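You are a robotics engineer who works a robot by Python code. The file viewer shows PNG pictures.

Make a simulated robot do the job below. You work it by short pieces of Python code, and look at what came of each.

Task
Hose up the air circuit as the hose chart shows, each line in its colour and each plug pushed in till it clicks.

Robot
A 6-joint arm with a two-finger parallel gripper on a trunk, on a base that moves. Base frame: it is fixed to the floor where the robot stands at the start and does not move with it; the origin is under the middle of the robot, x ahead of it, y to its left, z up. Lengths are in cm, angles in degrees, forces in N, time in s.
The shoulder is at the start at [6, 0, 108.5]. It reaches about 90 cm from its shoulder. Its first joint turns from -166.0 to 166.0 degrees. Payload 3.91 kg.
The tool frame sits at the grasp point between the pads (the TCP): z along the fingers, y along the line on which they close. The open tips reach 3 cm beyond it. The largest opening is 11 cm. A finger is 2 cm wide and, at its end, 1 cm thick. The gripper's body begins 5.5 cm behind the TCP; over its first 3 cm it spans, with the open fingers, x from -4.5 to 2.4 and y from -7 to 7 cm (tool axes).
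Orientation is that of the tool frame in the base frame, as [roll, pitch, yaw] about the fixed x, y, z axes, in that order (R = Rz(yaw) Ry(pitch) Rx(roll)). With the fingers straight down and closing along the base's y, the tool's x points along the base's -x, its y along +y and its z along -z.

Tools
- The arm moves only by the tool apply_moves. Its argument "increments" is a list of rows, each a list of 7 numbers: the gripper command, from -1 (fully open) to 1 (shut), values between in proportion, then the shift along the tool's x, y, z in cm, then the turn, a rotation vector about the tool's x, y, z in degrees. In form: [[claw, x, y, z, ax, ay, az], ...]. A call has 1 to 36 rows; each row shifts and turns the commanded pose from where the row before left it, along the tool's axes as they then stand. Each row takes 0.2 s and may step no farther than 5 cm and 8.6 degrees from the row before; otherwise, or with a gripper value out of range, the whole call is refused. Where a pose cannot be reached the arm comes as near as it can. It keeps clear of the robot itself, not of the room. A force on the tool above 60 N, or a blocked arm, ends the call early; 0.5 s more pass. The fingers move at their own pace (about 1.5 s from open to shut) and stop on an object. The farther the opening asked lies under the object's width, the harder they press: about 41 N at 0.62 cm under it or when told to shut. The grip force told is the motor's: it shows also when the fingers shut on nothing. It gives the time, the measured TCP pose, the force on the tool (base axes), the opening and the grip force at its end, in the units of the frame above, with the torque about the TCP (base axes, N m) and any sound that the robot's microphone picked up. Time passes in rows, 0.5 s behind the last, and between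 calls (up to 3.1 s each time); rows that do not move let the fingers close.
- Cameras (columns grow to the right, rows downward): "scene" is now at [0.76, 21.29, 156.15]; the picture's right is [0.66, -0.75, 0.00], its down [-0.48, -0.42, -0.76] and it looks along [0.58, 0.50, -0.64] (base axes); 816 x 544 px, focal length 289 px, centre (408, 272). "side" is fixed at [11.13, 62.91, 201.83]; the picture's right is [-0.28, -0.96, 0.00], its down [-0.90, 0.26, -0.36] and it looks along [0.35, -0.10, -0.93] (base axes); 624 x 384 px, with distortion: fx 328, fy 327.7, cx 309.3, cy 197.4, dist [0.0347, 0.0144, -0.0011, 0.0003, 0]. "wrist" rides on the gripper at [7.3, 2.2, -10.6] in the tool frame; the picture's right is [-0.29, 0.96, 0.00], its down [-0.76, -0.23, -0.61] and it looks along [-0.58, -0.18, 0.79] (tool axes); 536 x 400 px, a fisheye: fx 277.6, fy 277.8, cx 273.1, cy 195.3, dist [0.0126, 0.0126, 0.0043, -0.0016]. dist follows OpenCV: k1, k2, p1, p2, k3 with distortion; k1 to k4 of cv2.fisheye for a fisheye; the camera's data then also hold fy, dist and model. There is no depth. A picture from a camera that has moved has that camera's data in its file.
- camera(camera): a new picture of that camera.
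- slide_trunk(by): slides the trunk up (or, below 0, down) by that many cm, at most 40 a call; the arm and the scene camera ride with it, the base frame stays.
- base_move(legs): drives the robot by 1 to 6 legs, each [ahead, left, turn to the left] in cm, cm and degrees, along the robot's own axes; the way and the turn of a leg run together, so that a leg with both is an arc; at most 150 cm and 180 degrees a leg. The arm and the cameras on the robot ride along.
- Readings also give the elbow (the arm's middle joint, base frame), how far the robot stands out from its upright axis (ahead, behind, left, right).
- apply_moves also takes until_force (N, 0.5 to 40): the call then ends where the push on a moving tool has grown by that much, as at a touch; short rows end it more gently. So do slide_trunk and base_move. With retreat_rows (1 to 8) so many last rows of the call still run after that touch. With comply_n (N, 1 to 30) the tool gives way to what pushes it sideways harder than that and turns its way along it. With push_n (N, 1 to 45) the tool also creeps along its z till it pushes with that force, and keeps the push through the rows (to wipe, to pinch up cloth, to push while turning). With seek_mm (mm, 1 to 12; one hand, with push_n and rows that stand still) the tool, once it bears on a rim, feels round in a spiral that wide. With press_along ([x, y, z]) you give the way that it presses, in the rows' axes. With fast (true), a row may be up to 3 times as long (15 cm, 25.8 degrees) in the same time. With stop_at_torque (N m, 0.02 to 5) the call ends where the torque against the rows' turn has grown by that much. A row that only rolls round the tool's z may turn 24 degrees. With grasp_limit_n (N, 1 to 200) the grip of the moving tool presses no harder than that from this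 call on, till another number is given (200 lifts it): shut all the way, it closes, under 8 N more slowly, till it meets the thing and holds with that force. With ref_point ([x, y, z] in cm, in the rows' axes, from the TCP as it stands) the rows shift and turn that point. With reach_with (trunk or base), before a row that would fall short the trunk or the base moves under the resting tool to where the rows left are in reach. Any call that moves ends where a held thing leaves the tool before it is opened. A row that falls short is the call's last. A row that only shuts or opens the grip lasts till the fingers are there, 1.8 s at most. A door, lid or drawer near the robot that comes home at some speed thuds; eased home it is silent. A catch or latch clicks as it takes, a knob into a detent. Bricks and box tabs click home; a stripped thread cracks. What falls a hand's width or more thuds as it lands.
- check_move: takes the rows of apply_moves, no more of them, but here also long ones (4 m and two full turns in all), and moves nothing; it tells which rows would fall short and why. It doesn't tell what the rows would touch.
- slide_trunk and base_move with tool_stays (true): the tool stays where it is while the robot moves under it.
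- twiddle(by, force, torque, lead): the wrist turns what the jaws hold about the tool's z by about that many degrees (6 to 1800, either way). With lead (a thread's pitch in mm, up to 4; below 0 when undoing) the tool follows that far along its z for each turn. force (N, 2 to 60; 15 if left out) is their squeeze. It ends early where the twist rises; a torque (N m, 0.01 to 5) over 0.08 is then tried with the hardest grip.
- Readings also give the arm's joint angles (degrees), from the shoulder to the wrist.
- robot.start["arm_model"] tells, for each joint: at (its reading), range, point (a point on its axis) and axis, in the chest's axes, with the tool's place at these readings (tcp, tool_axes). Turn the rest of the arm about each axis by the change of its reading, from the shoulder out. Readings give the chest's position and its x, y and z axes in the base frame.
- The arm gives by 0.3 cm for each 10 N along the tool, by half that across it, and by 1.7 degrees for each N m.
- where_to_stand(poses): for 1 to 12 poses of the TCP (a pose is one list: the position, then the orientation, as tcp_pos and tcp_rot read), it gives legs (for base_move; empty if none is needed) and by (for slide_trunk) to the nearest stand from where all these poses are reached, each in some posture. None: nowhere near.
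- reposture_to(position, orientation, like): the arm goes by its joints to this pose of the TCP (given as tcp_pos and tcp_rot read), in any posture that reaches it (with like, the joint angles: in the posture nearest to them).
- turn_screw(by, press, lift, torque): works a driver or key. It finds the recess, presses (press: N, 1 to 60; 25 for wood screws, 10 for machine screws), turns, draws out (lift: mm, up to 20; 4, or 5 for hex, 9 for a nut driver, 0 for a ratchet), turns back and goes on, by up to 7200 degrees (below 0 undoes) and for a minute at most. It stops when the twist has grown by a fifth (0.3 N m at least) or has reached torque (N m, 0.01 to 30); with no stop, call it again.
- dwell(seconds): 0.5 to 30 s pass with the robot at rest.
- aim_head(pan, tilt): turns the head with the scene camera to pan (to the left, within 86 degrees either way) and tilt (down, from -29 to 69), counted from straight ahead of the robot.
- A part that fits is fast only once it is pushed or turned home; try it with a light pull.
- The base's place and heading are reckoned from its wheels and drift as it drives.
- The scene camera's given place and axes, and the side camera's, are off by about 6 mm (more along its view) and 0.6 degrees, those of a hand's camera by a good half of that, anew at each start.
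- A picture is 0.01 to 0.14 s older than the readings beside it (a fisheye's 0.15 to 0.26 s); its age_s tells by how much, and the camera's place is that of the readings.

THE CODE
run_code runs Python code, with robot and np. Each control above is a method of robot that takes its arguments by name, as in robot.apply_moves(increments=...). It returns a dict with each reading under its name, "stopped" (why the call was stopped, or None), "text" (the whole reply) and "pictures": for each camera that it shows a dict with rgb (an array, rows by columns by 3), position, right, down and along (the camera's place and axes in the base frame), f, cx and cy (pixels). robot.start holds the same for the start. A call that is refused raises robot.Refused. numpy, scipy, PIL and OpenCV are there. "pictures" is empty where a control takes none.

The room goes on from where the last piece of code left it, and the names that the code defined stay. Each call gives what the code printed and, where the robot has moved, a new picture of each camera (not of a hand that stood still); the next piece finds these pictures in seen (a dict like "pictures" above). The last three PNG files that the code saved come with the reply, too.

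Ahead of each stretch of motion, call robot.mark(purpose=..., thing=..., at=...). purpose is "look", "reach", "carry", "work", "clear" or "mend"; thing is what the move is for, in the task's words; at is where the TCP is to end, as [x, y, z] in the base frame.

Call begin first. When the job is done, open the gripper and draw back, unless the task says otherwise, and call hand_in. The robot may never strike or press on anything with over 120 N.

Request:
begin()

```text
The code runs in /workdir/runs/start0.
clock: 0.0
tcp_pos: [36.06, 16.89, 122.74]
tcp_rot: [180.0, -0.1, 180.0]
wrist_force: [-0.8, 1.5, 0.0]
torque: [-0.02, 0.0, -0.01]
gripper_width: 11.0
gripper_force: 0.1
joint angles: [-29.1, 5.8, 0.0, 82.0, 0.0, 92.2, 29.1]
elbow: [6.38, 0.02, 145.02]
trunk travel left (down, up): [-52.5, 6.5]
robot x, y, heading: [0.18, 0.04, 0.2]
stands out: [41.3, 29.6, 29.6, 29.6]
chest position: [0.03, 0.12, 108.41]
chest axes: [[1.0, 0.0, -0.0002], [0.0, 1.0, -0.0007], [0.0002, 0.0007, 1.0]]
head pan, tilt: [41.2, 40.1]
at 0 s; pictures: scene, wrist, side
```

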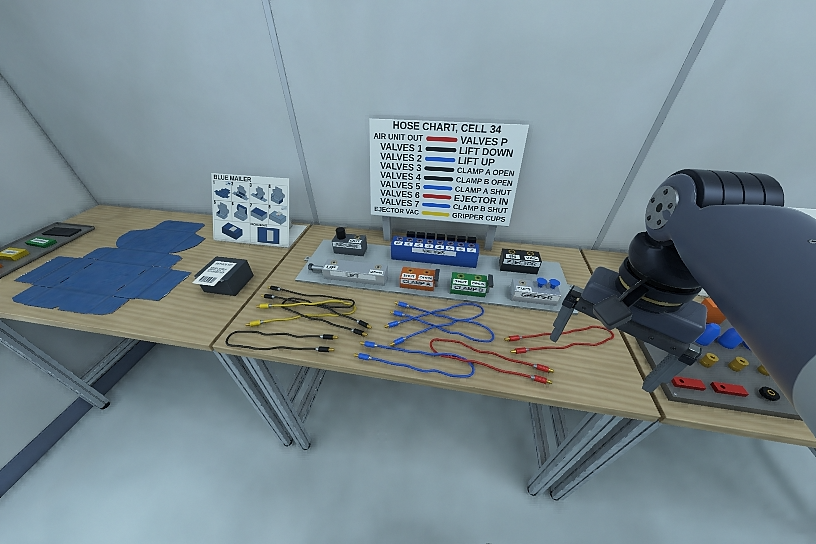

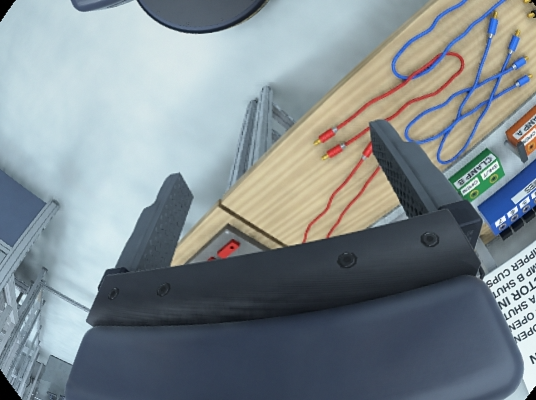

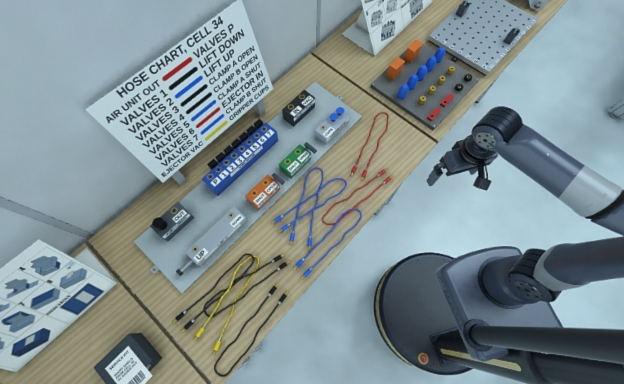

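```python
import numpy as np, cv2
from PIL import Image
s=robot.start
print(s.keys())
for k,v in s.items():
    if k not in('pictures','text'): print(k,v)
for n,p in s['pictures'].items():
    print(n,{k:v for k,v in p.items() if k!='rgb'}, p['rgb'].shape)
def up(img,box,sc,name):
    x0,y0,x1,y1=box
    im=Image.fromarray(img[y0:y1,x0:x1]).resize((int((x1-x0)*sc),int((y1-y0)*sc)),Image.LANCZOS)
    im.save(name)
P0=s['pictures']
up(P0['scene']['rgb'],(280,100,600,330),4,'a.png')
up(P0['scene']['rgb'],(210,270,630,400),3.5,'b.png')
up(P0['side']['rgb'],(120,70,420,384),4,'c.png')
```

```text
dict_keys(['stopped', 'text', 'clock', 'tcp_pos', 'tcp_rot', 'wrist_force', 'torque', 'gripper_width', 'gripper_force', 'joint angles', 'elbow', 'trunk travel left (down, up)', 'robot x, y, heading', 'stands out', 'chest position', 'chest axes', 'head pan, tilt', 'pictures', 'arm_model'])
stopped None
clock 0.0
tcp_pos [36.06, 16.89, 122.74]
tcp_rot [180.0, -0.1, 180.0]
wrist_force [-0.8, 1.5, 0.0]
torque [-0.02, 0.0, -0.01]
gripper_width 11.0
gripper_force 0.1
joint angles [-29.1, 5.8, 0.0, 82.0, 0.0, 92.2, 29.1]
elbow [6.38, 0.02, 145.02]
trunk travel left (down, up) [-52.5, 6.5]
robot x, y, heading [0.18, 0.04, 0.2]
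stands out [41.3, 29.6, 29.6, 29.6]
chest position [0.03, 0.12, 108.41]
chest axes [[1.0, 0.0, -0.0002], [0.0, 1.0, -0.0007], [0.0002, 0.0007, 1.0]]
head pan, tilt [41.2, 40.1]
arm_model {'at': [-29.12, 5.82, 0.0, 81.99, 0.0, 92.2, 29.12], 'range': [[-164.0, 164.0], [-84.0, 118.0], [0.0, 0.0], [2.0, 152.0], [-164.0, 164.0], [-115.0, 115.0], [-172.0, 172.0]], 'point': [[5.98, -0.07, -16.55], [5.98, -0.08, 0.02], [6.94, 0.45, 10.88], [6.59, 0.24, 36.53], [16.08, 5.52, 33.95], [36.02, 16.63, 34.84], [36.02, 16.64, 27.84]], 'axis': [[0.0002, 0.0007, -1.0], [-0.4866, 0.8736, 0.0005], [0.0, 0.0, 0.0], [-0.4866, 0.8736, 0.0005], [0.873, 0.4862, 0.0388], [-0.4866, 0.8736, 0.0005], [0.0001, 0.0007, -1.0]], 'slides': [False, False, False, False, False, False, False], 'tcp': [36.02, 16.64, 14.34], 'tool_axes': [[-1.0, 0.0, -0.0001], [0.0, 1.0, 0.0007], [0.0001, 0.0007, -1.0]]}
scene {'position': array([  0.76,  21.29, 156.15]), 'right': array([ 6.586e-01, -7.525e-01,  4.000e-04]), 'down': array([-0.4848, -0.4247, -0.7646]), 'along': array([ 0.5755,  0.5034, -0.6445]), 'f': 288.6, 'cx': 408.0, 'cy': 272.0, 'age_s': 0.025} (544, 816, 3)
wrist {'position': array([ 28.84,  19.01, 133.47]), 'right': array([ 0.2895,  0.9572, -0.0013]), 'down': array([ 0.7604, -0.2293,  0.6076]), 'along': array([ 0.5813, -0.177 , -0.7942]), 'f': 277.6, 'cx': 273.1, 'cy': 195.3, 'fy': 277.8, 'dist': array([ 0.0126,  0.0126,  0.0043, -0.0016]), 'model': 'fisheye', 'age_s': 0.242} (400, 536, 3)
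side {'position': array([ 11.13,  62.91, 201.83]), 'right': array([-0.2787, -0.9604,  0.    ]), 'down': array([-0.8958,  0.2599, -0.3605]), 'along': array([ 0.3462, -0.1005, -0.9328]), 'f': 328.0, 'cx': 309.3, 'cy': 197.4, 'fy': 327.7, 'dist': array([ 0.0347,  0.0144, -0.0011,  0.0003,  0.    ]), 'model': 'radial', 'age_s': 0.084} (384, 624, 3)
at 0 s; pictures: a.png, b.png, c.png
```

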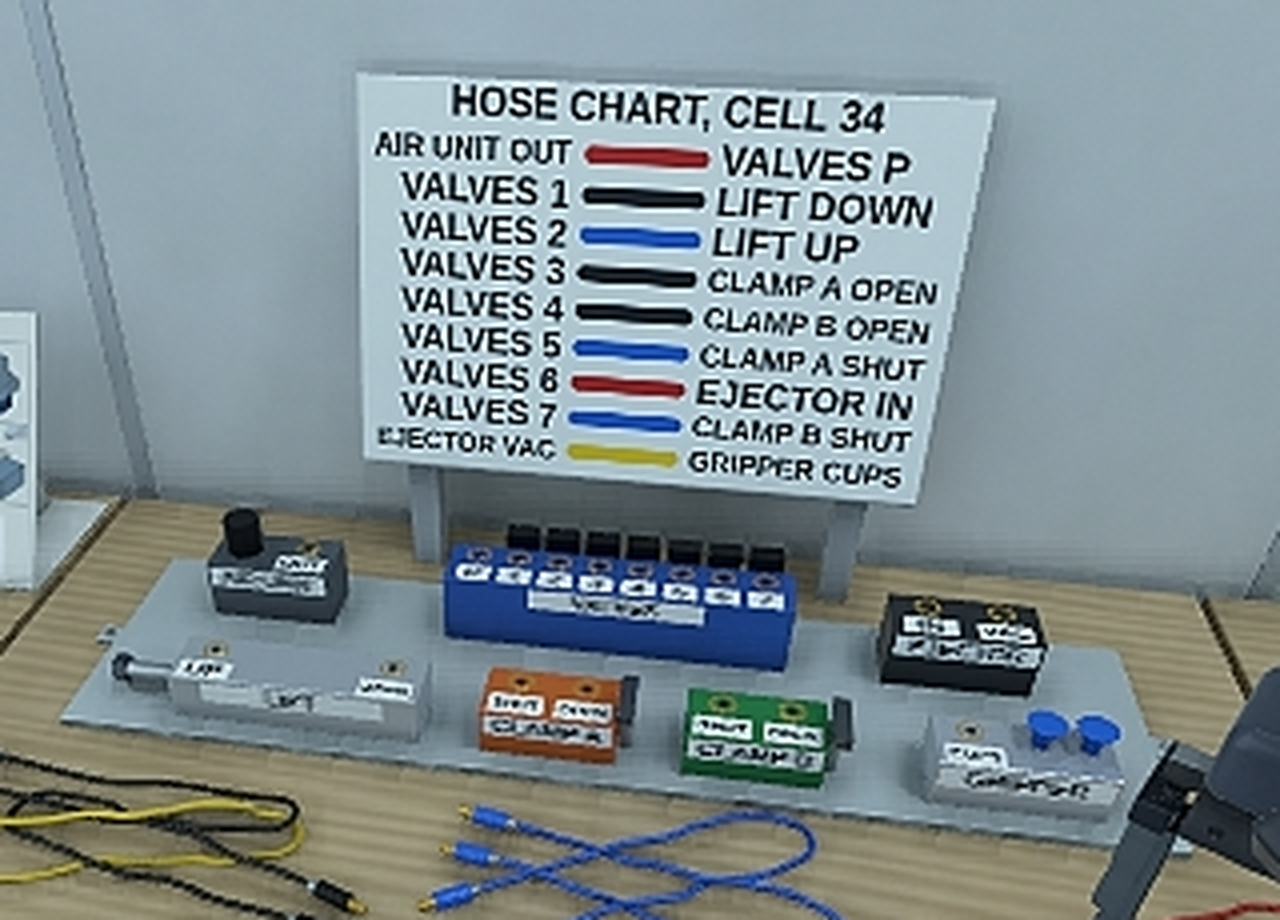

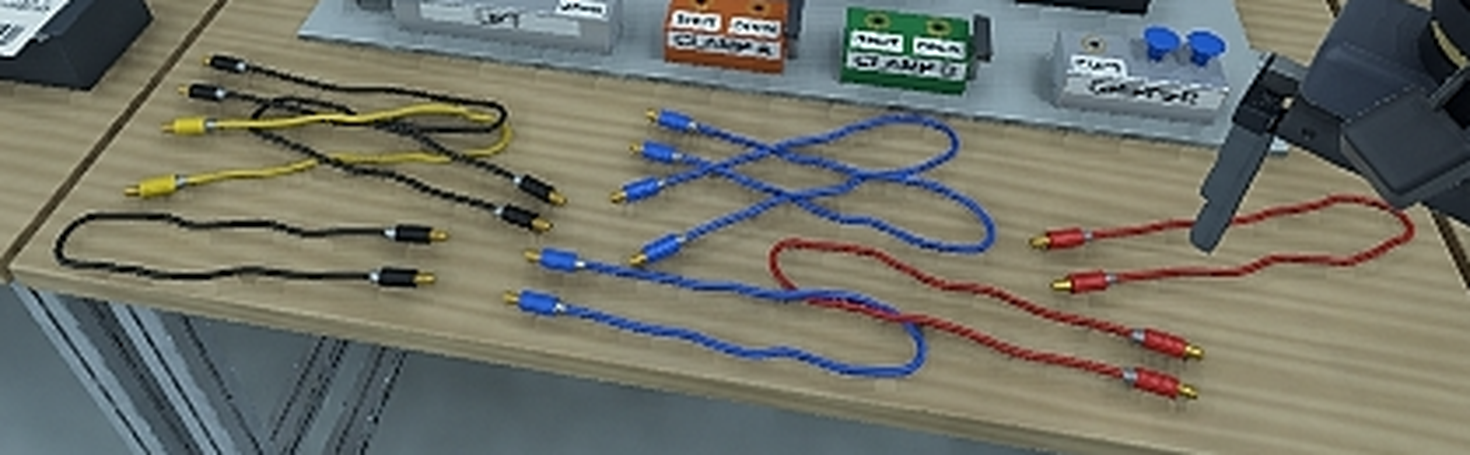

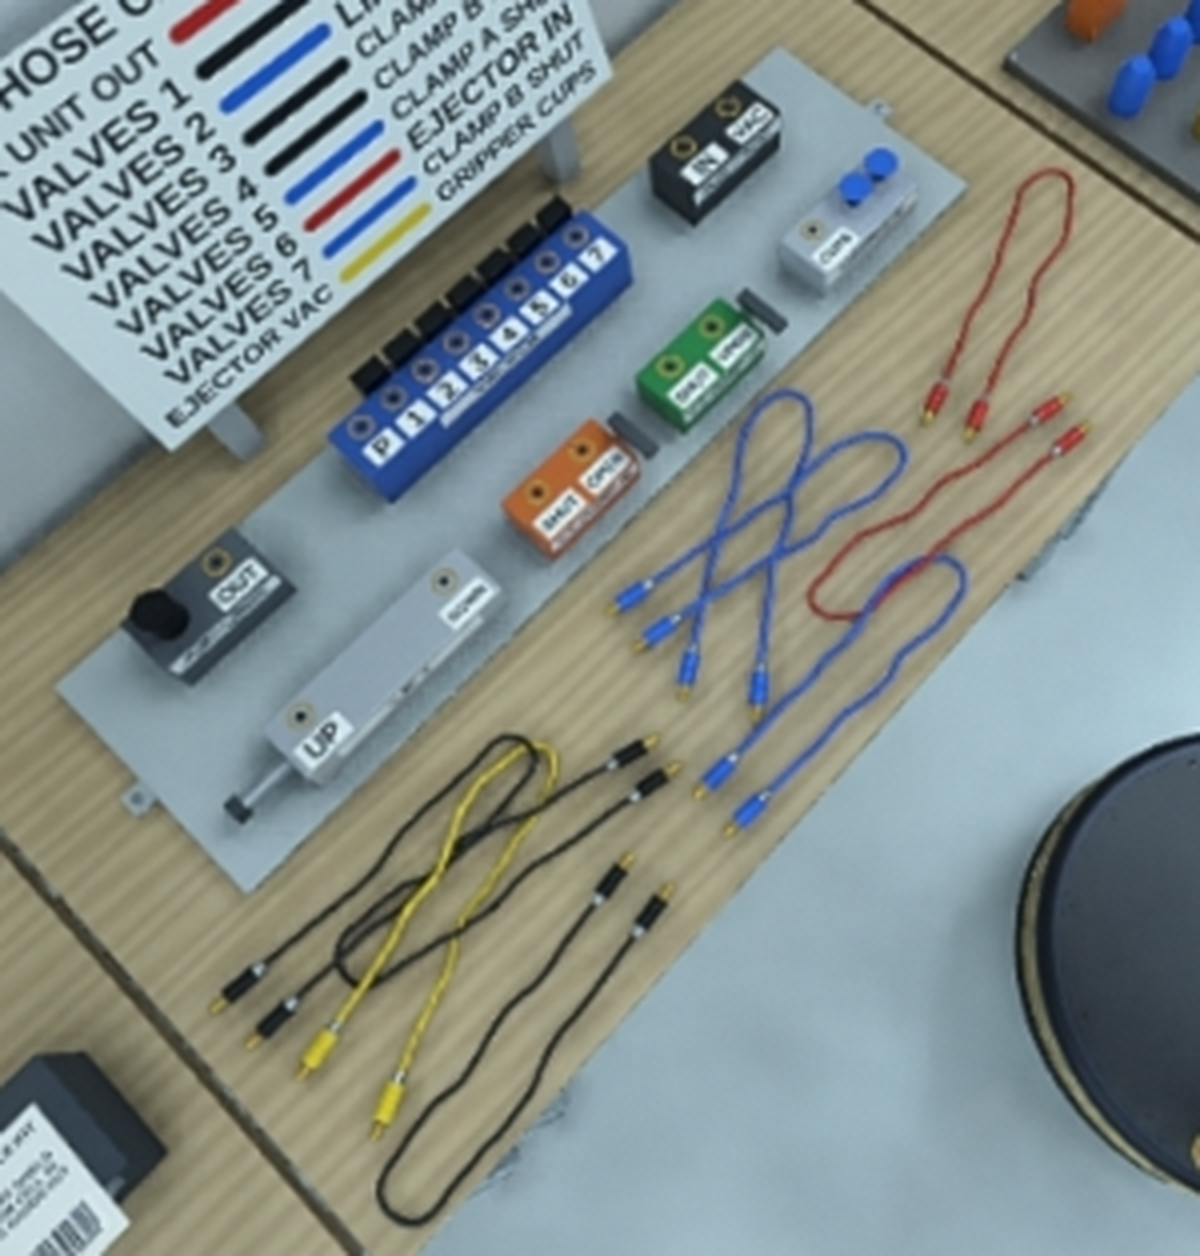

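```python
from scipy.spatial.transform import Rotation as Rot
from PIL import ImageDraw
def camR(p): 
    R=np.array([p['right'],p['down'],p['along']],float)
    u,_,vt=np.linalg.svd(R); return u@vt
def Kof(p): return np.array([[p['f'],0,p['cx']],[0,p.get('fy',p['f']),p['cy']],[0,0,1.]])
def ray(p,uv):
    uv=np.array(uv,float).reshape(1,1,2)
    m=p.get('model')
    if m=='fisheye': n=cv2.fisheye.undistortPoints(uv,Kof(p),np.array(p['dist'],float))[0,0]
    elif m=='radial': n=cv2.undistortPoints(uv,Kof(p),np.array(p['dist'],float))[0,0]
    else: n=np.array([(uv[0,0,0]-p['cx'])/p['f'],(uv[0,0,1]-p['cy'])/p['f']])
    d=camR(p).T@np.array([n[0],n[1],1.]); return np.array(p['position'],float),d/np.linalg.norm(d)
def proj(p,X):
    X=np.atleast_2d(np.array(X,float)); c=(X-p['position'])@camR(p).T
    m=p.get('model')
    if m=='fisheye':
        r=np.hypot(c[:,0],c[:,1]); th=np.arctan2(r,c[:,2]); k=p['dist']
        td=th*(1+k[0]*th**2+k[1]*th**4+k[2]*th**6+k[3]*th**8); r=np.maximum(r,1e-9)
        return np.c_[p['f']*td*c[:,0]/r+p['cx'],p['fy']*td*c[:,1]/r+p['cy']]
    if m=='radial':
        return cv2.projectPoints(c.reshape(-1,1,3),np.zeros(3),np.zeros(3),Kof(p),np.array(p['dist'],float))[0].reshape(-1,2)
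    return np.c_[p['f']*c[:,0]/c[:,2]+p['cx'],p['f']*c[:,1]/c[:,2]+p['cy']]
def tri(obs):
    A=np.zeros((3,3));b=np.zeros(3);rs=[ray(p,uv) for p,uv in obs]
    for o,d in rs:
        M=np.eye(3)-np.outer(d,d);A+=M;b+=M@o
    X=np.linalg.solve(A,b)
    return X,[float(np.linalg.norm(np.cross(X-o,d))) for o,d in rs]
def onz(p,uv,z):
    o,d=ray(p,uv); return o+d*(z-o[2])/d[2]
def U(box,sc,xy): return (box[0]+(xy[0]+.5)/sc-.5, box[1]+(xy[1]+.5)/sc-.5)
A=lambda xy:U((280,100),4,xy); B=lambda xy:U((210,270),3.5,xy); C=lambda xy:U((120,70),4,xy)
ports_px={'OUT':((310,548),(216,562)),'P':((479,554),(361,427)),'1':((518,557),(393,398)),'2':((558,561),(425,370)),'3':((599,565),(456,342)),'4':((640,569),(487,315)),'5':((682,573),(517,288)),'6':((724,577),(547,262)),'7':((767,581),(576,236)),
'IN':((928,607),(684,146)),'VAC':((1001,613),(728,106)),'UP':((216,650),(301,716)),'DOWN':((393,667),(444,581)),'AS':((521,682),(538,492)),'AO':((587,689),(582,449)),'BS':((723,704),(669,366)),'BO':((793,711),(712,326)),'CUPS':((970,730),(813,230))}
ports0={}
for k,(a,c) in ports_px.items():
    X,e=tri([(P0['scene'],A(a)),(P0['side'],C(c))]);ports0[k]=X;print(k,X.round(2),np.round(e,2))
tips={'k1a':((206,62),(215,1008)),'k1b':((180,91),(250,1044)),'ya':((163,127),(301,1075)),'yb':((126,191),(375,1137)),'k2a':((564,202),(659,739)),'k2b':((550,228),(678,765)),'k3a':((447,236),(631,855)),'k3b':((435,279),(671,885)),
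'b1a':((647,115),(608,611)),'b1b':((630,148),(637,649)),'b2a':((612,199),(685,696)),'b2b':((632,263),(757,720)),'b3a':((527,256),(697,797)),'b3b':((505,297),(727,834)),
'r1a':((1031,243),(927,423)),'r1b':((1053,287),(970,440)),'r2a':((1203,353),(1069,397)),'r2b':((1196,393),(1090,426))}
for k,(b,c) in tips.items():
    X,e=tri([(P0['scene'],B(b)),(P0['side'],C(c))]);print(k,X.round(2),np.round(e,2))
```

```text
OUT [58.69 97.39 95.17] [0.46 0.46]
P [67.19 83.16 96.45] [0.43 0.43]
1 [69.11 79.96 96.58] [0.47 0.47]
2 [71.05 76.72 96.59] [0.48 0.48]
3 [73.1  73.52 96.54] [0.48 0.48]
4 [75.03 70.26 96.56] [0.48 0.48]
5 [77.08 67.04 96.51] [0.47 0.47]
6 [79.01 63.78 96.54] [0.45 0.45]
7 [81.06 60.54 96.49] [0.42 0.42]
IN [88.68 48.21 95.38] [0.54 0.54]
VAC [91.95 42.87 95.49] [0.53 0.53]
UP [43.82 92.94 93.82] [0.48 0.48]
DOWN [52.03 79.3  94.16] [0.43 0.43]
AS [57.84 69.79 94.1 ] [0.48 0.48]
AO [60.87 65.11 94.01] [0.47 0.47]
BS [66.82 55.51 93.93] [0.46 0.46]
BO [69.67 50.63 94.09] [0.45 0.45]
CUPS [76.92 38.66 94.19] [0.48 0.48]
k1a [ 23.93 104.43  88.61] [0.38 0.38]
k1b [ 20.31 102.02  89.01] [0.53 0.53]
ya [16.92 98.42 89.33] [0.52 0.52]
yb [11.11 93.57 89.48] [0.37 0.37]
k2a [34.73 65.05 89.27] [0.37 0.37]
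k2b [32.16 64.04 89.14] [0.34 0.34]
k3a [26.04 69.69 89.23] [0.31 0.31]
k3b [22.8  67.08 89.28] [0.28 0.28]
b1a [46.91 66.66 89.24] [0.61 0.61]
b1b [42.84 64.99 89.34] [0.53 0.53]
b2a [37.54 61.99 89.62] [0.49 0.49]
b2b [33.98 56.49 89.37] [0.32 0.32]
b3a [29.01 63.19 89.41] [0.38 0.38]
b3b [25.35 61.58 89.49] [0.38 0.38]
r1a [56.52 33.49 89.58] [0.48 0.48]
r1b [53.67 30.25 89.77] [0.48 0.48]
r2a [55.52 19.61 89.61] [0.25 0.25]
r2b [52.15 18.81 89.55] [0.28 0.28]
at 0 s; pictures: none, as the robot has not moved
```

```python
up(P0['side']['rgb'],(360,90,624,384),4,'a.png')
up(P0['scene']['rgb'],(530,150,816,420),4,'b.png')
up(P0['wrist']['rgb'],(0,0,536,400),2.5,'c.png')
pts=np.array([ports0[k] for k in ['P','1','2','3','4','5','6','7','OUT','IN','VAC']])
u=np.linalg.svd(pts[:,:2]-pts[:,:2].mean(0))[2][0]; u=u if u[1]>0 else -u
TH=np.arctan2(-u[0],u[1]); print('heading',np.degrees(TH))
RT=Rot.from_euler('z',TH).as_matrix()
T=lambda X:np.array(X,float)@RT   # base->table frame
W=lambda X:np.array(X,float)@RT.T # table->base
for k,v in ports0.items(): print(k,T(v).round(1))
for k,(b,c) in tips.items():
    X,e=tri([(P0['scene'],B(b)),(P0['side'],C(c))]);print(k,T(X).round(1))
print('chart BL',T(tri([(P0['scene'],A((363,459))),(P0['side'],C((170,449)))])[0]))
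print('chart BR',T(tri([(P0['scene'],A((918,503))),(P0['side'],C((612,76)))])[0]))
print('chart TL',T(tri([(P0['scene'],A((358,73))),(P0['side'],(85,111))])[0]))
print('plate FL',T(tri([(P0['scene'],A((62,722))),(P0['side'],C((247,891)))])[0]))
print('plate FR',T(tri([(P0['scene'],A((1190,850))),(P0['side'],C((967,186)))])[0]))
print('plate BL',T(tri([(P0['scene'],A((176,560))),(P0['side'],C((55,688)))])[0]))
for q in [(420,1256),(700,925),(1000,605),(1199,395)]: print('edge',T(onz(P0['side'],C(q),88.5)))
for q in [(107,405),(288,444),(305,447),(532,493),(555,497)]: print('foot',T(onz(P0['scene'],q,0)))
```

```text
heading 31.46920635693615
OUT [100.9  52.4  95.2]
P [100.7  35.9  96.4]
1 [100.7  32.1  96.6]
2 [100.6  28.3  96.6]
3 [100.7  24.5  96.5]
4 [100.7  20.8  96.6]
5 [100.7  16.9  96.5]
6 [100.7  13.2  96.5]
7 [100.7   9.3  96.5]
IN [100.8  -5.2  95.4]
VAC [100.8 -11.4  95.5]
UP [85.9 56.4 93.8]
DOWN [85.8 40.5 94.2]
AS [85.8 29.3 94.1]
AO [85.9 23.8 94. ]
BS [86.  12.5 93.9]
BO [85.9  6.8 94.1]
CUPS [85.8 -7.2 94.2]
k1a [74.9 76.6 88.6]
k1b [70.6 76.4 89. ]
ya [65.8 75.1 89.3]
yb [58.3 74.  89.5]
k2a [63.6 37.4 89.3]
k2b [60.9 37.8 89.1]
k3a [58.6 45.8 89.2]
k3b [54.5 45.3 89.3]
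b1a [74.8 32.4 89.2]
b1b [70.5 33.1 89.3]
b2a [64.4 33.3 89.6]
b2b [58.5 30.4 89.4]
b3a [57.7 38.8 89.4]
b3b [53.8 39.3 89.5]
r1a [65.7 -0.9 89.6]
r1b [61.6 -2.2 89.8]
r2a [ 57.6 -12.3  89.6]
r2b [ 54.3 -11.2  89.5]
chart BL [107.97018552  48.48439734 101.33360258]
chart BR [107.68523304  -3.33405351 101.75406088]
chart TL [115.53136231  48.5930413  133.32958234]
plate FL [80.00790962 69.2507923  88.62351292]
plate FR [ 79.5649503  -23.74757672  89.82185886]
plate BL [105.56406723  69.25853029  88.7773396 ]
edge [50.18596023 76.98791453 88.5       ]
edge [50.77438001 45.76112457 88.5       ]
edge [49.67807818  7.55252681 88.5       ]
edge [ 48.78895367 -21.59595229  88.5       ]
foot [ 56.34923127 191.02811485   0.        ]
foot [55.02425889 84.98119348  0.        ]
foot [55.18643569 76.16049897  0.        ]
foot [ 54.90793747 -30.25285577   0.        ]
foot [ 55.12670433 -39.92258185   0.        ]
at 0 s; pictures: a.png, b.png, c.png
```

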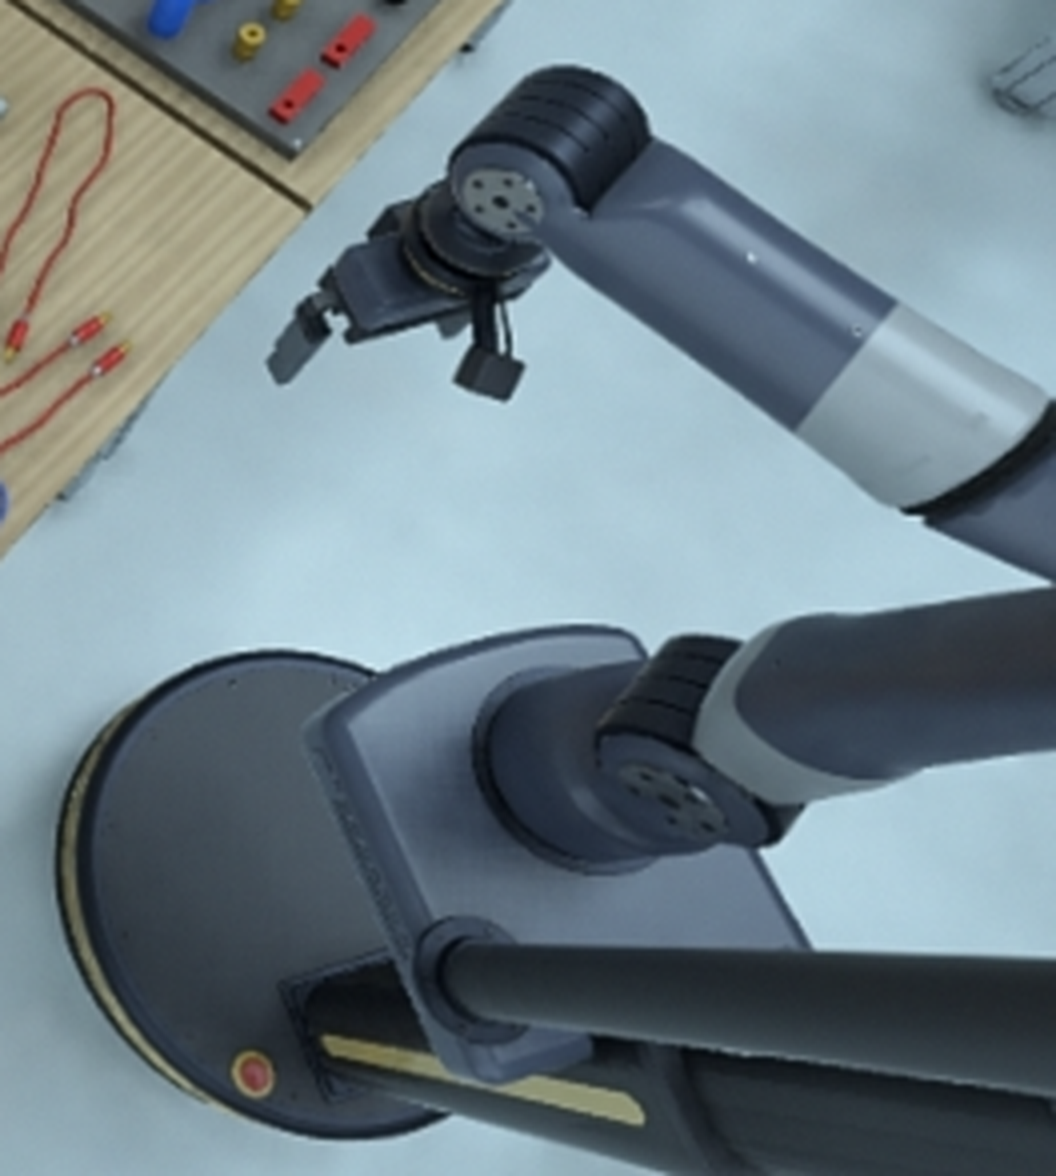

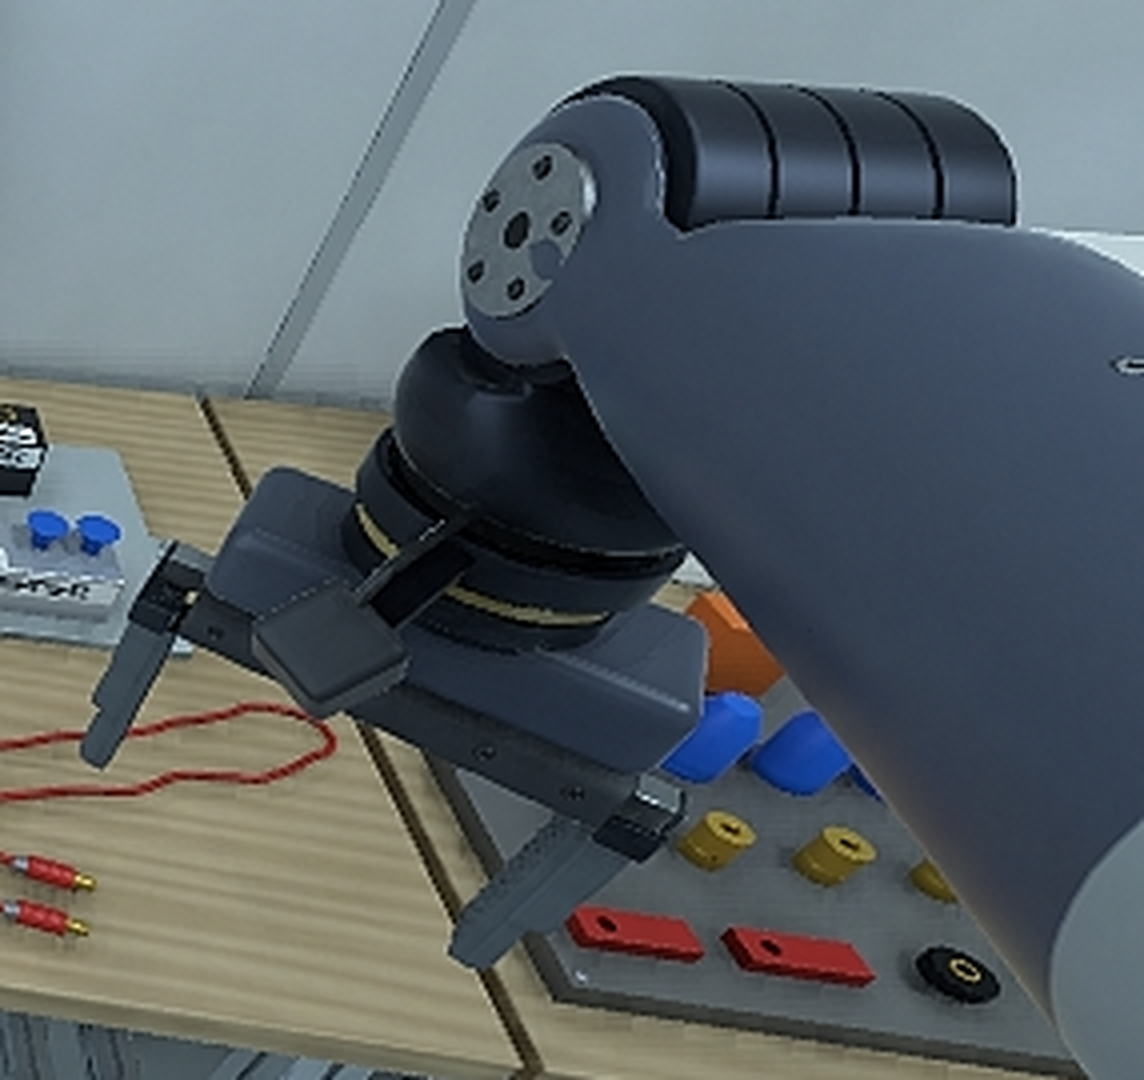

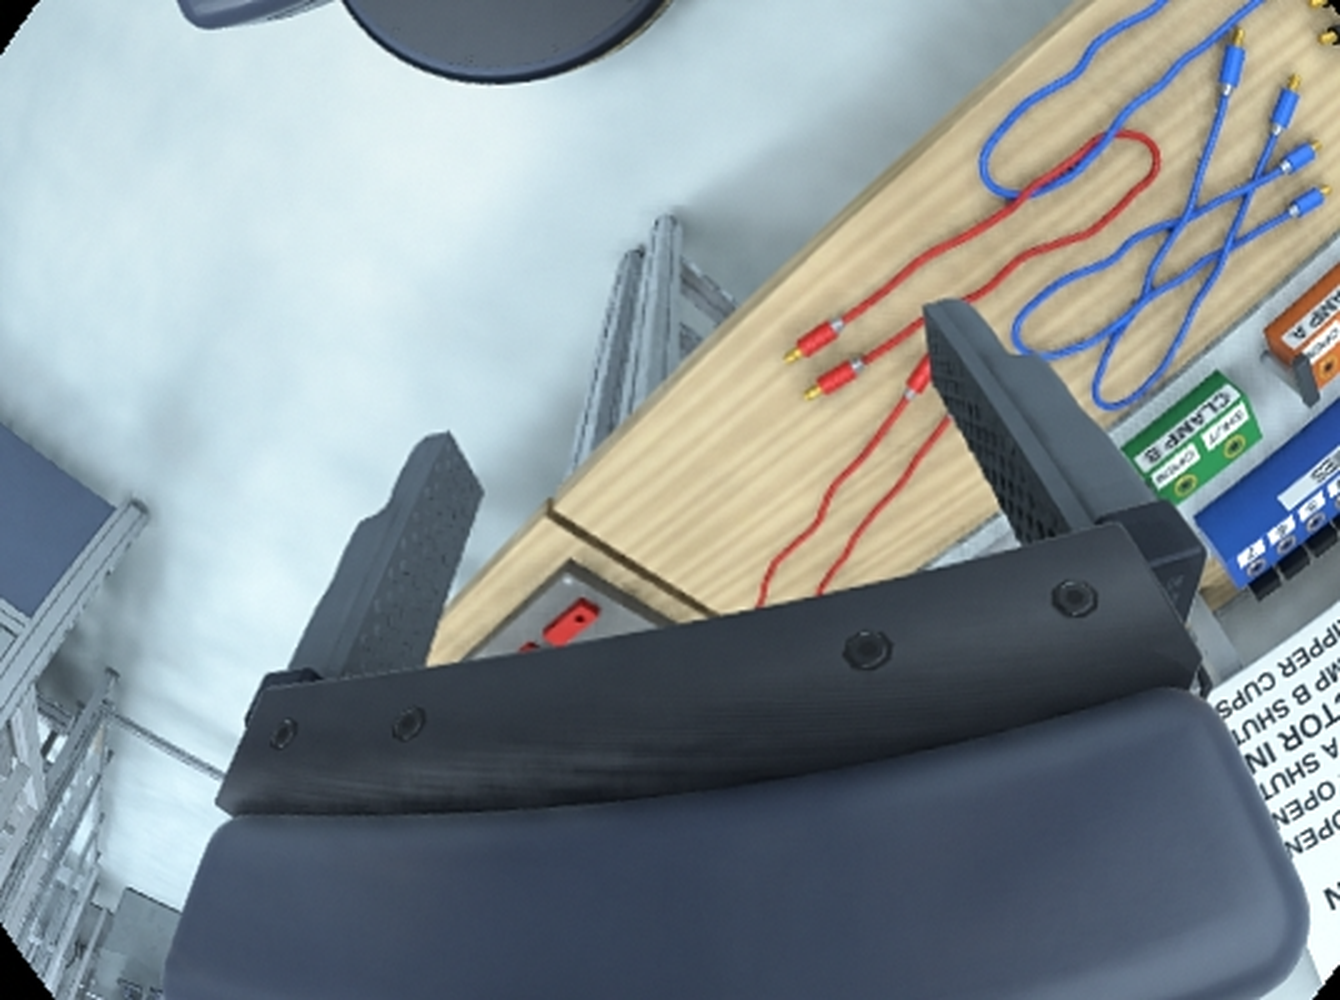

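```python
am=s['arm_model']
JI=[0,1,3,4,5,6]
q0=np.array(am['at'])[JI]; JP=np.array(am['point'])[JI]; JA=np.array(am['axis'])[JI]; JA/=np.linalg.norm(JA,axis=1)[:,None]
JR=np.array(am['range'])[JI]
tcp0=np.array(am['tcp']); R0=np.array(am['tool_axes']).T
def fk(q,full=False):
    R=np.eye(3);t=np.zeros(3);ax=[];pt=[]
    for i in range(6):
        ax.append(R@JA[i]);pt.append(R@JP[i]+t)
        Ri=Rot.from_rotvec(JA[i]*np.radians(q[i]-q0[i])).as_matrix()
        t=R@(JP[i]-Ri@JP[i])+t;R=R@Ri
    p=R@tcp0+t
    return (p,R@R0,np.array(ax),np.array(pt)) if full else (p,R@R0)
def ik(p,Rg,q,it=60):
    q=np.array(q,float)
    for _ in range(it):
        pp,RR,ax,pt=fk(q,True)
        e=np.r_[p-pp,20*Rot.from_matrix(Rg@RR.T).as_rotvec()]
        if np.linalg.norm(e)<0.01:break
        J=np.r_[np.cross(ax,pp-pt).T,20*ax.T]
        dq=J.T@np.linalg.solve(J@J.T+0.3*np.eye(6),e)
        dq=np.degrees(dq); m=np.abs(dq).max()
        if m>15:dq*=15/m
        q=q+dq
    return q,np.linalg.norm(e)
def pose(r): return np.array(r['tcp_pos'],float),Rot.from_euler('xyz',r['tcp_rot'],degrees=True).as_matrix()
p,R=pose(s)
D=lambda xy:U((360,90),4,xy); E=lambda xy:U((530,150),4,xy)
for q in [(305,725),(375,675),(470,635),(560,625),(630,630),(455,1070)]: print('plate',onz(P0['side'],D(q),91.9).round(1))
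# draw tool-frame model on pictures
def box(lo,hi):
    c=np.array([[x,y,z] for x in(lo[0],hi[0]) for y in(lo[1],hi[1]) for z in(lo[2],hi[2])],float)
    e=[(i,j) for i in range(8) for j in range(i) if bin(i^j).count('1')==1]
    return c,e
camRt=np.array([[-0.29,0.96,0],[-0.76,-0.23,-0.61],[-0.58,-0.18,0.79]])
def overlay(pic,boxc,sc,name,items):
    x0,y0,x1,y1=boxc
    im=Image.fromarray(pic['rgb'][y0:y1,x0:x1]).resize((int((x1-x0)*sc),int((y1-y0)*sc)),Image.LANCZOS);d=ImageDraw.Draw(im)
    for c,e,col in items:
        uv=(proj(pic,c)-[x0,y0]+.5)*sc-.5
        for i,j in e:d.line([tuple(uv[i]),tuple(uv[j])],fill=col)
        if not e:
            for a in uv:d.ellipse([a[0]-2,a[1]-2,a[0]+2,a[1]+2],outline=col)
    im.save(name)
it=[]
for lo,hi in [((-4.5,-7,-8.5),(2.4,7,-5.5)),((-1,5.5,-5.5),(1,6.5,3)),((-1,-6.5,-5.5),(1,-5.5,3))]:
    c,e=box(lo,hi);it.append((c@R.T+p,e,'red'))
c,e=box((-1.4,-1.4,-2.2),(1.4,1.4,0));it.append(((c@camRt+[7.3,2.2,-10.6])@R.T+p,e,'yellow'))
overlay(P0['scene'],(530,220,730,410),6,'a.png',it)
overlay(P0['side'],(415,110,515,205),10,'b.png',it)
overlay(P0['wrist'],(0,0,536,400),2.5,'c.png',it[1:3])
```

```text
plate [15.4 18.4 91.9]
plate [17.7 11.1 91.9]
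plate [18.6  2.1 91.9]
plate [17.3 -5.4 91.9]
plate [ 15.4 -10.6  91.9]
plate [-10.7  18.4  91.9]
at 0 s; pictures: a.png, b.png, c.png
```

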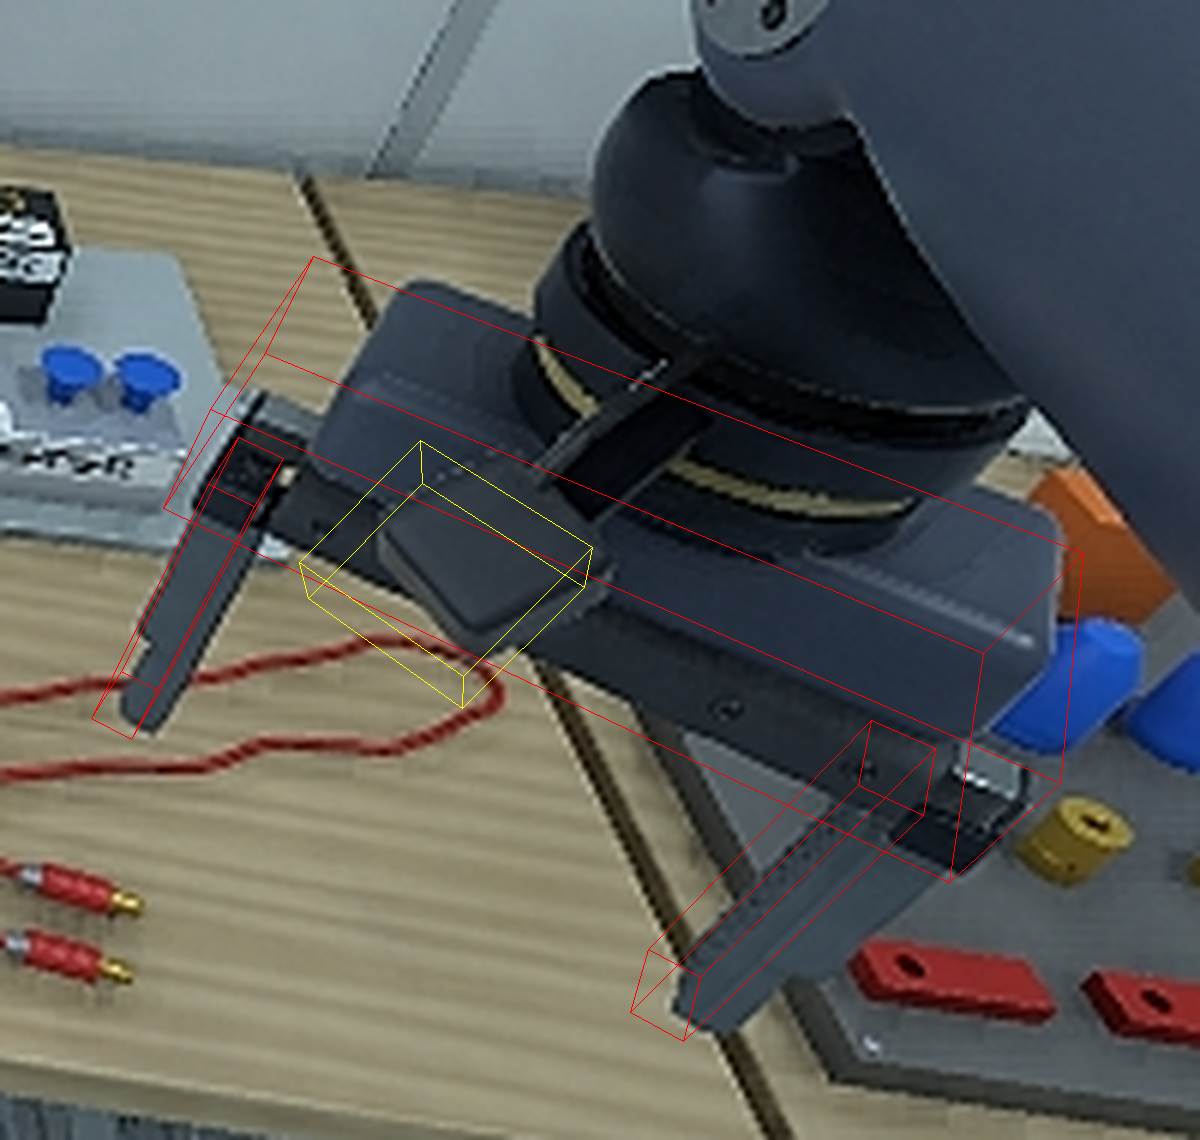

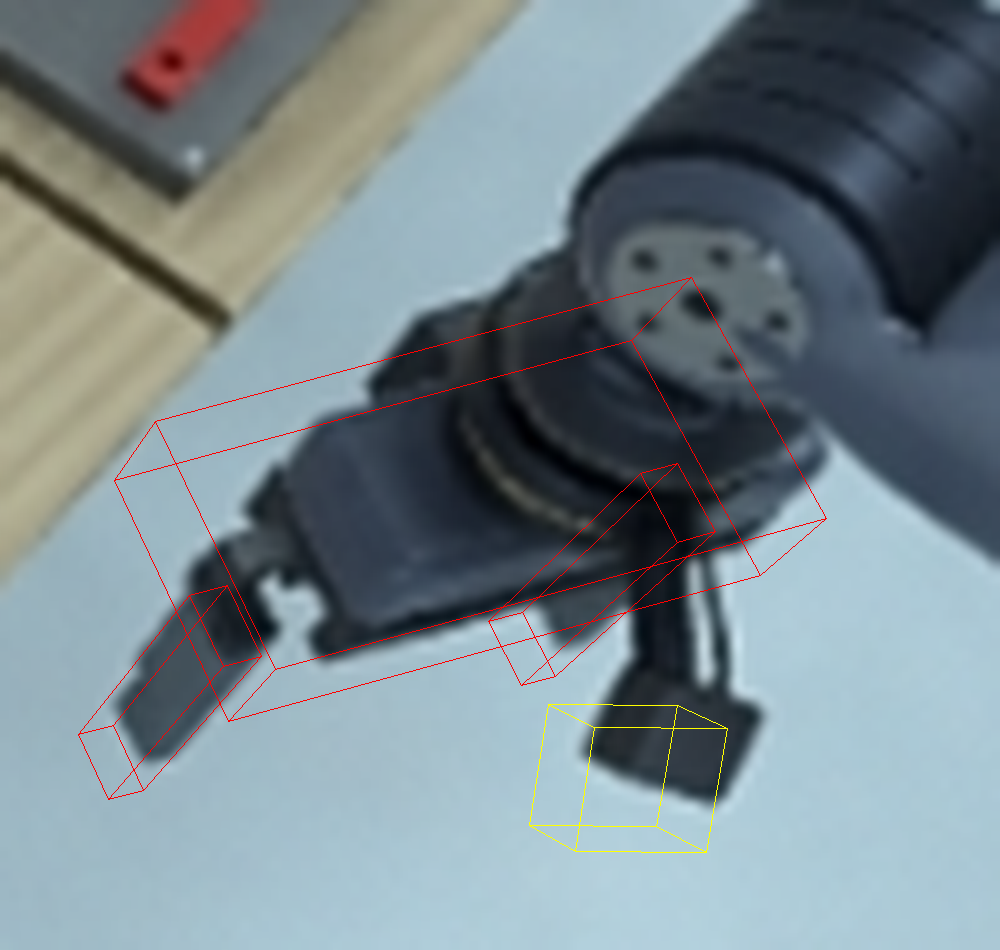

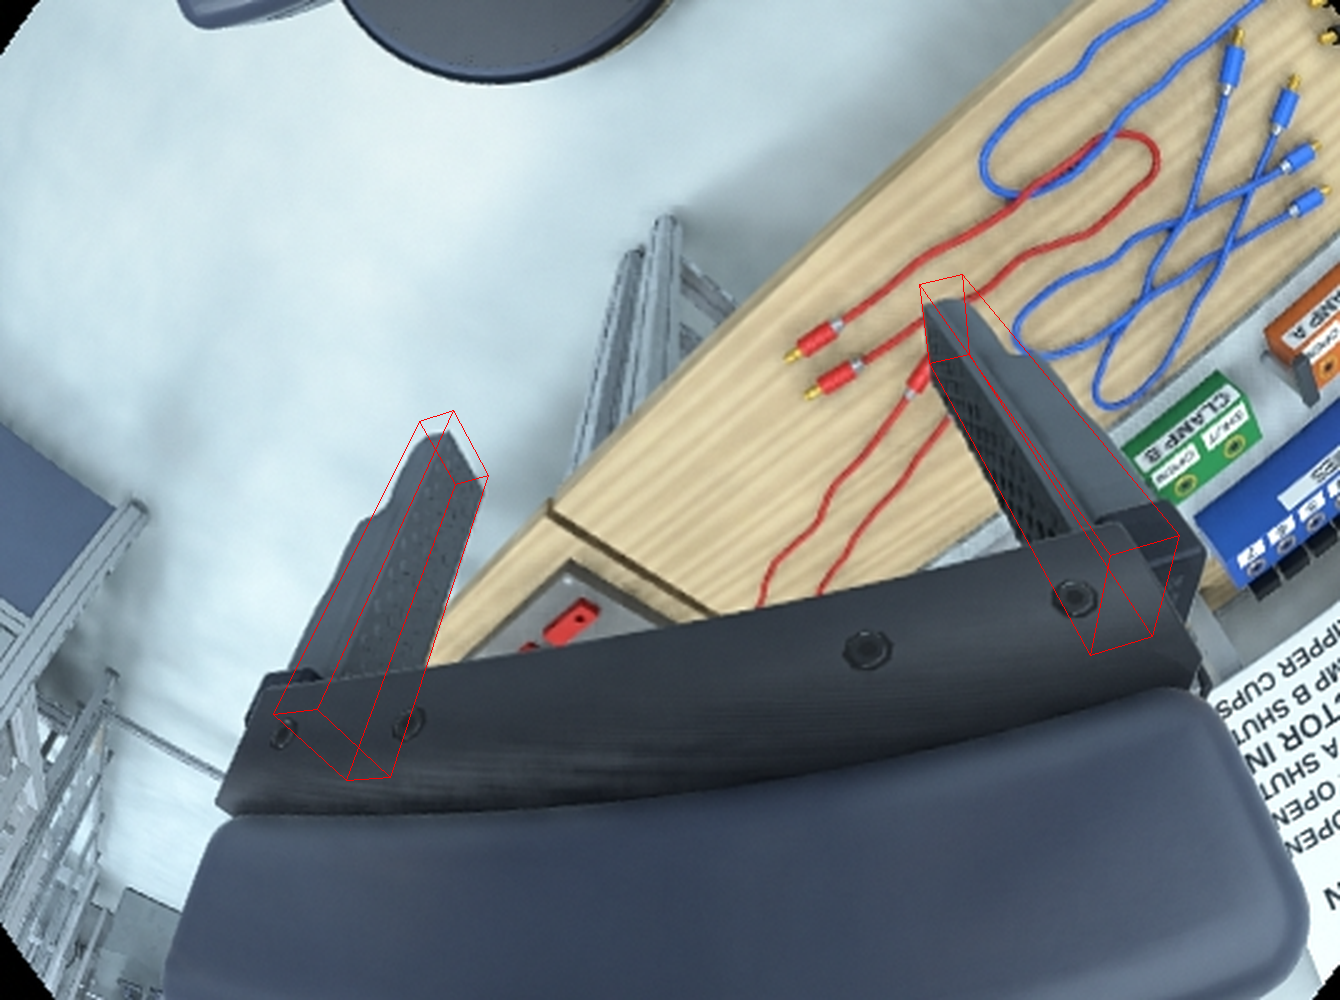

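```python
def Rpick(psi,phi):
    # table frame. plug tip points along heading psi; fingers lean phi from vertical towards the tip; camera on tip side
    d=np.array([np.cos(np.radians(psi)),np.sin(np.radians(psi)),0]);f=np.radians(phi);Z=np.array([0,0,1.])
    z=np.sin(f)*d-np.cos(f)*Z; x=np.cos(f)*d+np.sin(f)*Z
    return np.c_[x,np.cross(z,x),z]
def Rins(psi,beta):
    # fingers lean beta from vertical, pointing along heading psi; camera underneath
    d=np.array([np.cos(np.radians(psi)),np.sin(np.radians(psi)),0]);f=np.radians(beta);Z=np.array([0,0,1.])
    z=np.sin(f)*d-np.cos(f)*Z; x=-np.cos(f)*d-np.sin(f)*Z
    return np.c_[x,np.cross(z,x),z]
G=np.array([-0.6,0,2.55])
plugs0={'k1a':(74.5,74,85),'k1b':(70.5,74,90),'ya':(66.5,72.5,105),'yb':(59.5,71.5,115),'k2a':(64,40,-100),'k2b':(61,40,-95),'k3a':(58,48.5,-75),'k3b':(54,48,-80),
'b1a':(74.5,30,85),'b1b':(70.5,30.5,88),'b2a':(65.5,31,120),'b2b':(60,28,125),'b3a':(57.7,36,92),'b3b':(53.8,36.5,92),'r1a':(66.5,-3.5,110),'r1b':(62.5,-4.5,110),'r2a':(57.7,-10,-95),'r2b':(54.5,-9,-95)}
def solve(pT,RTl,chest):
    best=None
    p=pT-chest
    j1=-np.degrees(np.arctan2(p[1],p[0]-6))
    for seed in ([j1,30,80,0,60,0],[j1,30,80,50,70,70],[j1,30,80,-50,70,-70],[j1,30,80,50,70,-70],[j1,30,80,-50,70,70]):
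        q,e=ik(p,RTl,seed)
        q=(q+180)%360-180
        mg=np.min(np.minimum(q-JR[:,0],JR[:,1]-q))
        sc=(e<0.05)*1000+mg+(q[4]>0)*100
        if best is None or sc>best[0]:best=(sc,q,e,mg)
    return best[1:]
for chest in [np.array([25,23,114.]),np.array([25,23,108.4])]:
    print(chest)
    for k,(a,l,psi) in plugs0.items():
        Rr=Rpick(psi,52);q,e,m=solve(np.array([a,l,89.3])-Rr@G,Rr,chest);print(k,q.round(0),round(e,2),round(m))
    for k in ['OUT','P','4','7','VAC','UP','AO','CUPS']:
        Rr=Rins(0,38);q,e,m=solve(T(ports0[k])+[0,0,2]-Rr@G,Rr,chest);print(k,q.round(0),round(e,2),round(m))
```

```text
[ 25.  23. 114.]
k1a [-38.  68.  68.  87.  35.  61.] 0.0 50
k1b [-40.  66.  73.  89.  37.  56.] 0.0 52
ya [-39.  66.  73.  78.  47.  54.] 0.0 52
yb [-42.  64.  81.  77.  51.  46.] 0.0 54
k2a [-44.  65.  77. -28.  85. -21.] 0.0 30
k2b [-48.  62.  84. -29.  81. -20.] 0.0 34
k3a [-62.  63.  81. -33.  81. -24.] 0.0 34
k3b [-65.  62.  84. -27.  81. -19.] 0.0 34
b1a [14. 60. 92. 62. 61. 32.] 0.0 54
b1b [15. 58. 98. 62. 61. 27.] 0.0 54
b2a [10. 60. 90. 39. 73. 23.] 0.0 42
b2b [14. 58. 98. 33. 71. 17.] 0.0 44
b3a [ 10.  54. 121.  75.  53.   6.] 0.0 31
b3b [ 10.  55. 127.  79.  52.  -3.] 0.0 25
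r1a [ 46.  75.  50.  19. 103.  20.] 0.0 12
r1b [ 50.  73.  56.  16. 100.  16.] 0.0 15
r2a [  28.   55.  113. -104.   48.  -15.] 0.0 39
r2b [  30.   54.  119. -109.   49.   -8.] 0.0 33
OUT [-28.  68.  44. -29.  37.  47.] 0.0 42
P [-13.  58.  63. -21.  23.  30.] 0.01 60
4 [ 2. 56. 67.  4. 19. -6.] 0.01 62
7 [ 14.  58.  62.  21.  24. -31.] 0.0 60
VAC [ 32.  72.  35.  28.  43. -48.] 0.01 33
UP [-40.  55.  74. -52.  30.  81.] 0.01 63
AO [  -1.   43.  100. -152.    2.  153.] 0.01 12
CUPS [ 37.  52.  79.  55.  27. -82.] 0.01 66
[ 25.   23.  108.4]
k1a [-38.  61.  70.  80.  35.  69.] 0.0 57
k1b [-40.  59.  75.  82.  37.  64.] 0.0 59
ya [-39.  59.  75.  73.  49.  60.] 0.0 59
yb [-42.  56.  83.  73.  52.  53.] 0.01 62
k2a [-44.  58.  79. -28.  89. -24.] 0.0 26
k2b [-48.  55.  86. -29.  86. -23.] 0.01 29
k3a [-62.  56.  83. -32.  85. -27.] 0.0 30
k3b [-65.  55.  86. -27.  86. -21.] 0.0 29
b1a [14. 52. 94. 60. 64. 38.] 0.01 51
b1b [ 15.  49. 100.  59.  64.  34.] 0.01 51
b2a [10. 52. 92. 38. 78. 27.] 0.0 37
b2b [ 14.  49. 100.  32.  77.  20.] 0.0 38
b3a [ 10.  43. 123.  68.  56.  17.] 0.0 29
b3b [ 10.  42. 130.  72.  54.  10.] 0.0 22
r1a [ 46.  69.  53.  20. 107.  21.] 0.0 8
r1b [ 50.  66.  59.  16. 105.  17.] 0.01 10
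r2a [ 28.  44. 115. -96.  47. -26.] 0.0 37
r2b [  30.   43.  121. -102.   47.  -20.] 0.0 31
OUT [-28.  64.  43. -26.  42.  43.] 0.0 41
P [-13.  53.  61. -17.  29.  25.] 0.01 59
4 [ 2. 51. 66.  3. 26. -5.] 0.0 64
7 [ 14.  53.  61.  17.  30. -26.] 0.01 59
VAC [ 32.  68.  33.  26.  48. -44.] 0.0 31
UP [-40.  50.  73. -44.  34.  72.] 0.0 68
AO [ -1.  36. 100.  -6.   7.   7.] 0.0 52
CUPS [ 37.  46.  78.  45.  31. -71.] 0.0 72
at 0 s; pictures: none, as the robot has not moved
```

```python
def show(r,keys=('stopped','clock','tcp_pos','tcp_rot','wrist_force','torque','gripper_width','gripper_force','joint angles','chest position')):
    print({k:r.get(k) for k in keys})
    for k in r:
        if k not in s and k not in keys: print('  +',k,r[k])
robot.mark(purpose='reach',thing='stand in front of the air circuit',at=list(W([59,38,122.7]).round(1)))
r=robot.base_move(legs=[[0,0,31.3],[22.8,21,0]]);print(r['text'])
r=robot.aim_head(pan=-14,tilt=48);print(r['text'])
```

```text
clock: 3.7
tcp_pos: [28.56, 64.39, 122.75]
tcp_rot: [-179.9, 0.0, -147.2]
wrist_force: [0.1, 0.2, -0.7]
torque: [-0.03, 0.03, 0.0]
gripper_width: 11.0
gripper_force: 0.1
joint angles: [-29.1, 5.8, 0.0, 82.0, 0.0, 92.3, 29.1]
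elbow: [12.83, 34.57, 144.96]
trunk travel left (down, up): [-52.5, 6.5]
robot x, y, heading: [7.25, 30.72, 33.0]
stands out: [41.2, 29.6, 29.6, 29.6]
chest position: [7.52, 30.87, 108.48]
chest axes: [[0.8393, 0.5437, 0.0002], [-0.5437, 0.8393, -0.0004], [-0.0004, 0.0002, 1.0]]
head pan, tilt: [41.2, 40.1]
clock: 5.3
tcp_pos: [28.6, 64.54, 122.65]
tcp_rot: [-179.9, 0.0, -147.2]
wrist_force: [0.6, -0.4, -0.4]
torque: [0.0, -0.01, 0.0]
gripper_width: 11.0
gripper_force: 0.1
joint angles: [-29.2, 5.8, 0.0, 82.0, 0.0, 92.2, 29.2]
elbow: [12.9, 34.74, 144.98]
trunk travel left (down, up): [-52.5, 6.5]
robot x, y, heading: [7.25, 30.72, 33.0]
stands out: [41.3, 29.6, 29.6, 29.6]
chest position: [7.54, 30.92, 108.47]
chest axes: [[0.8392, 0.5438, -0.0002], [-0.5438, 0.8392, -0.0007], [-0.0002, 0.0007, 1.0]]
head pan, tilt: [-13.9, 48.0]
at 5 s; pictures: scene, wrist, side
```

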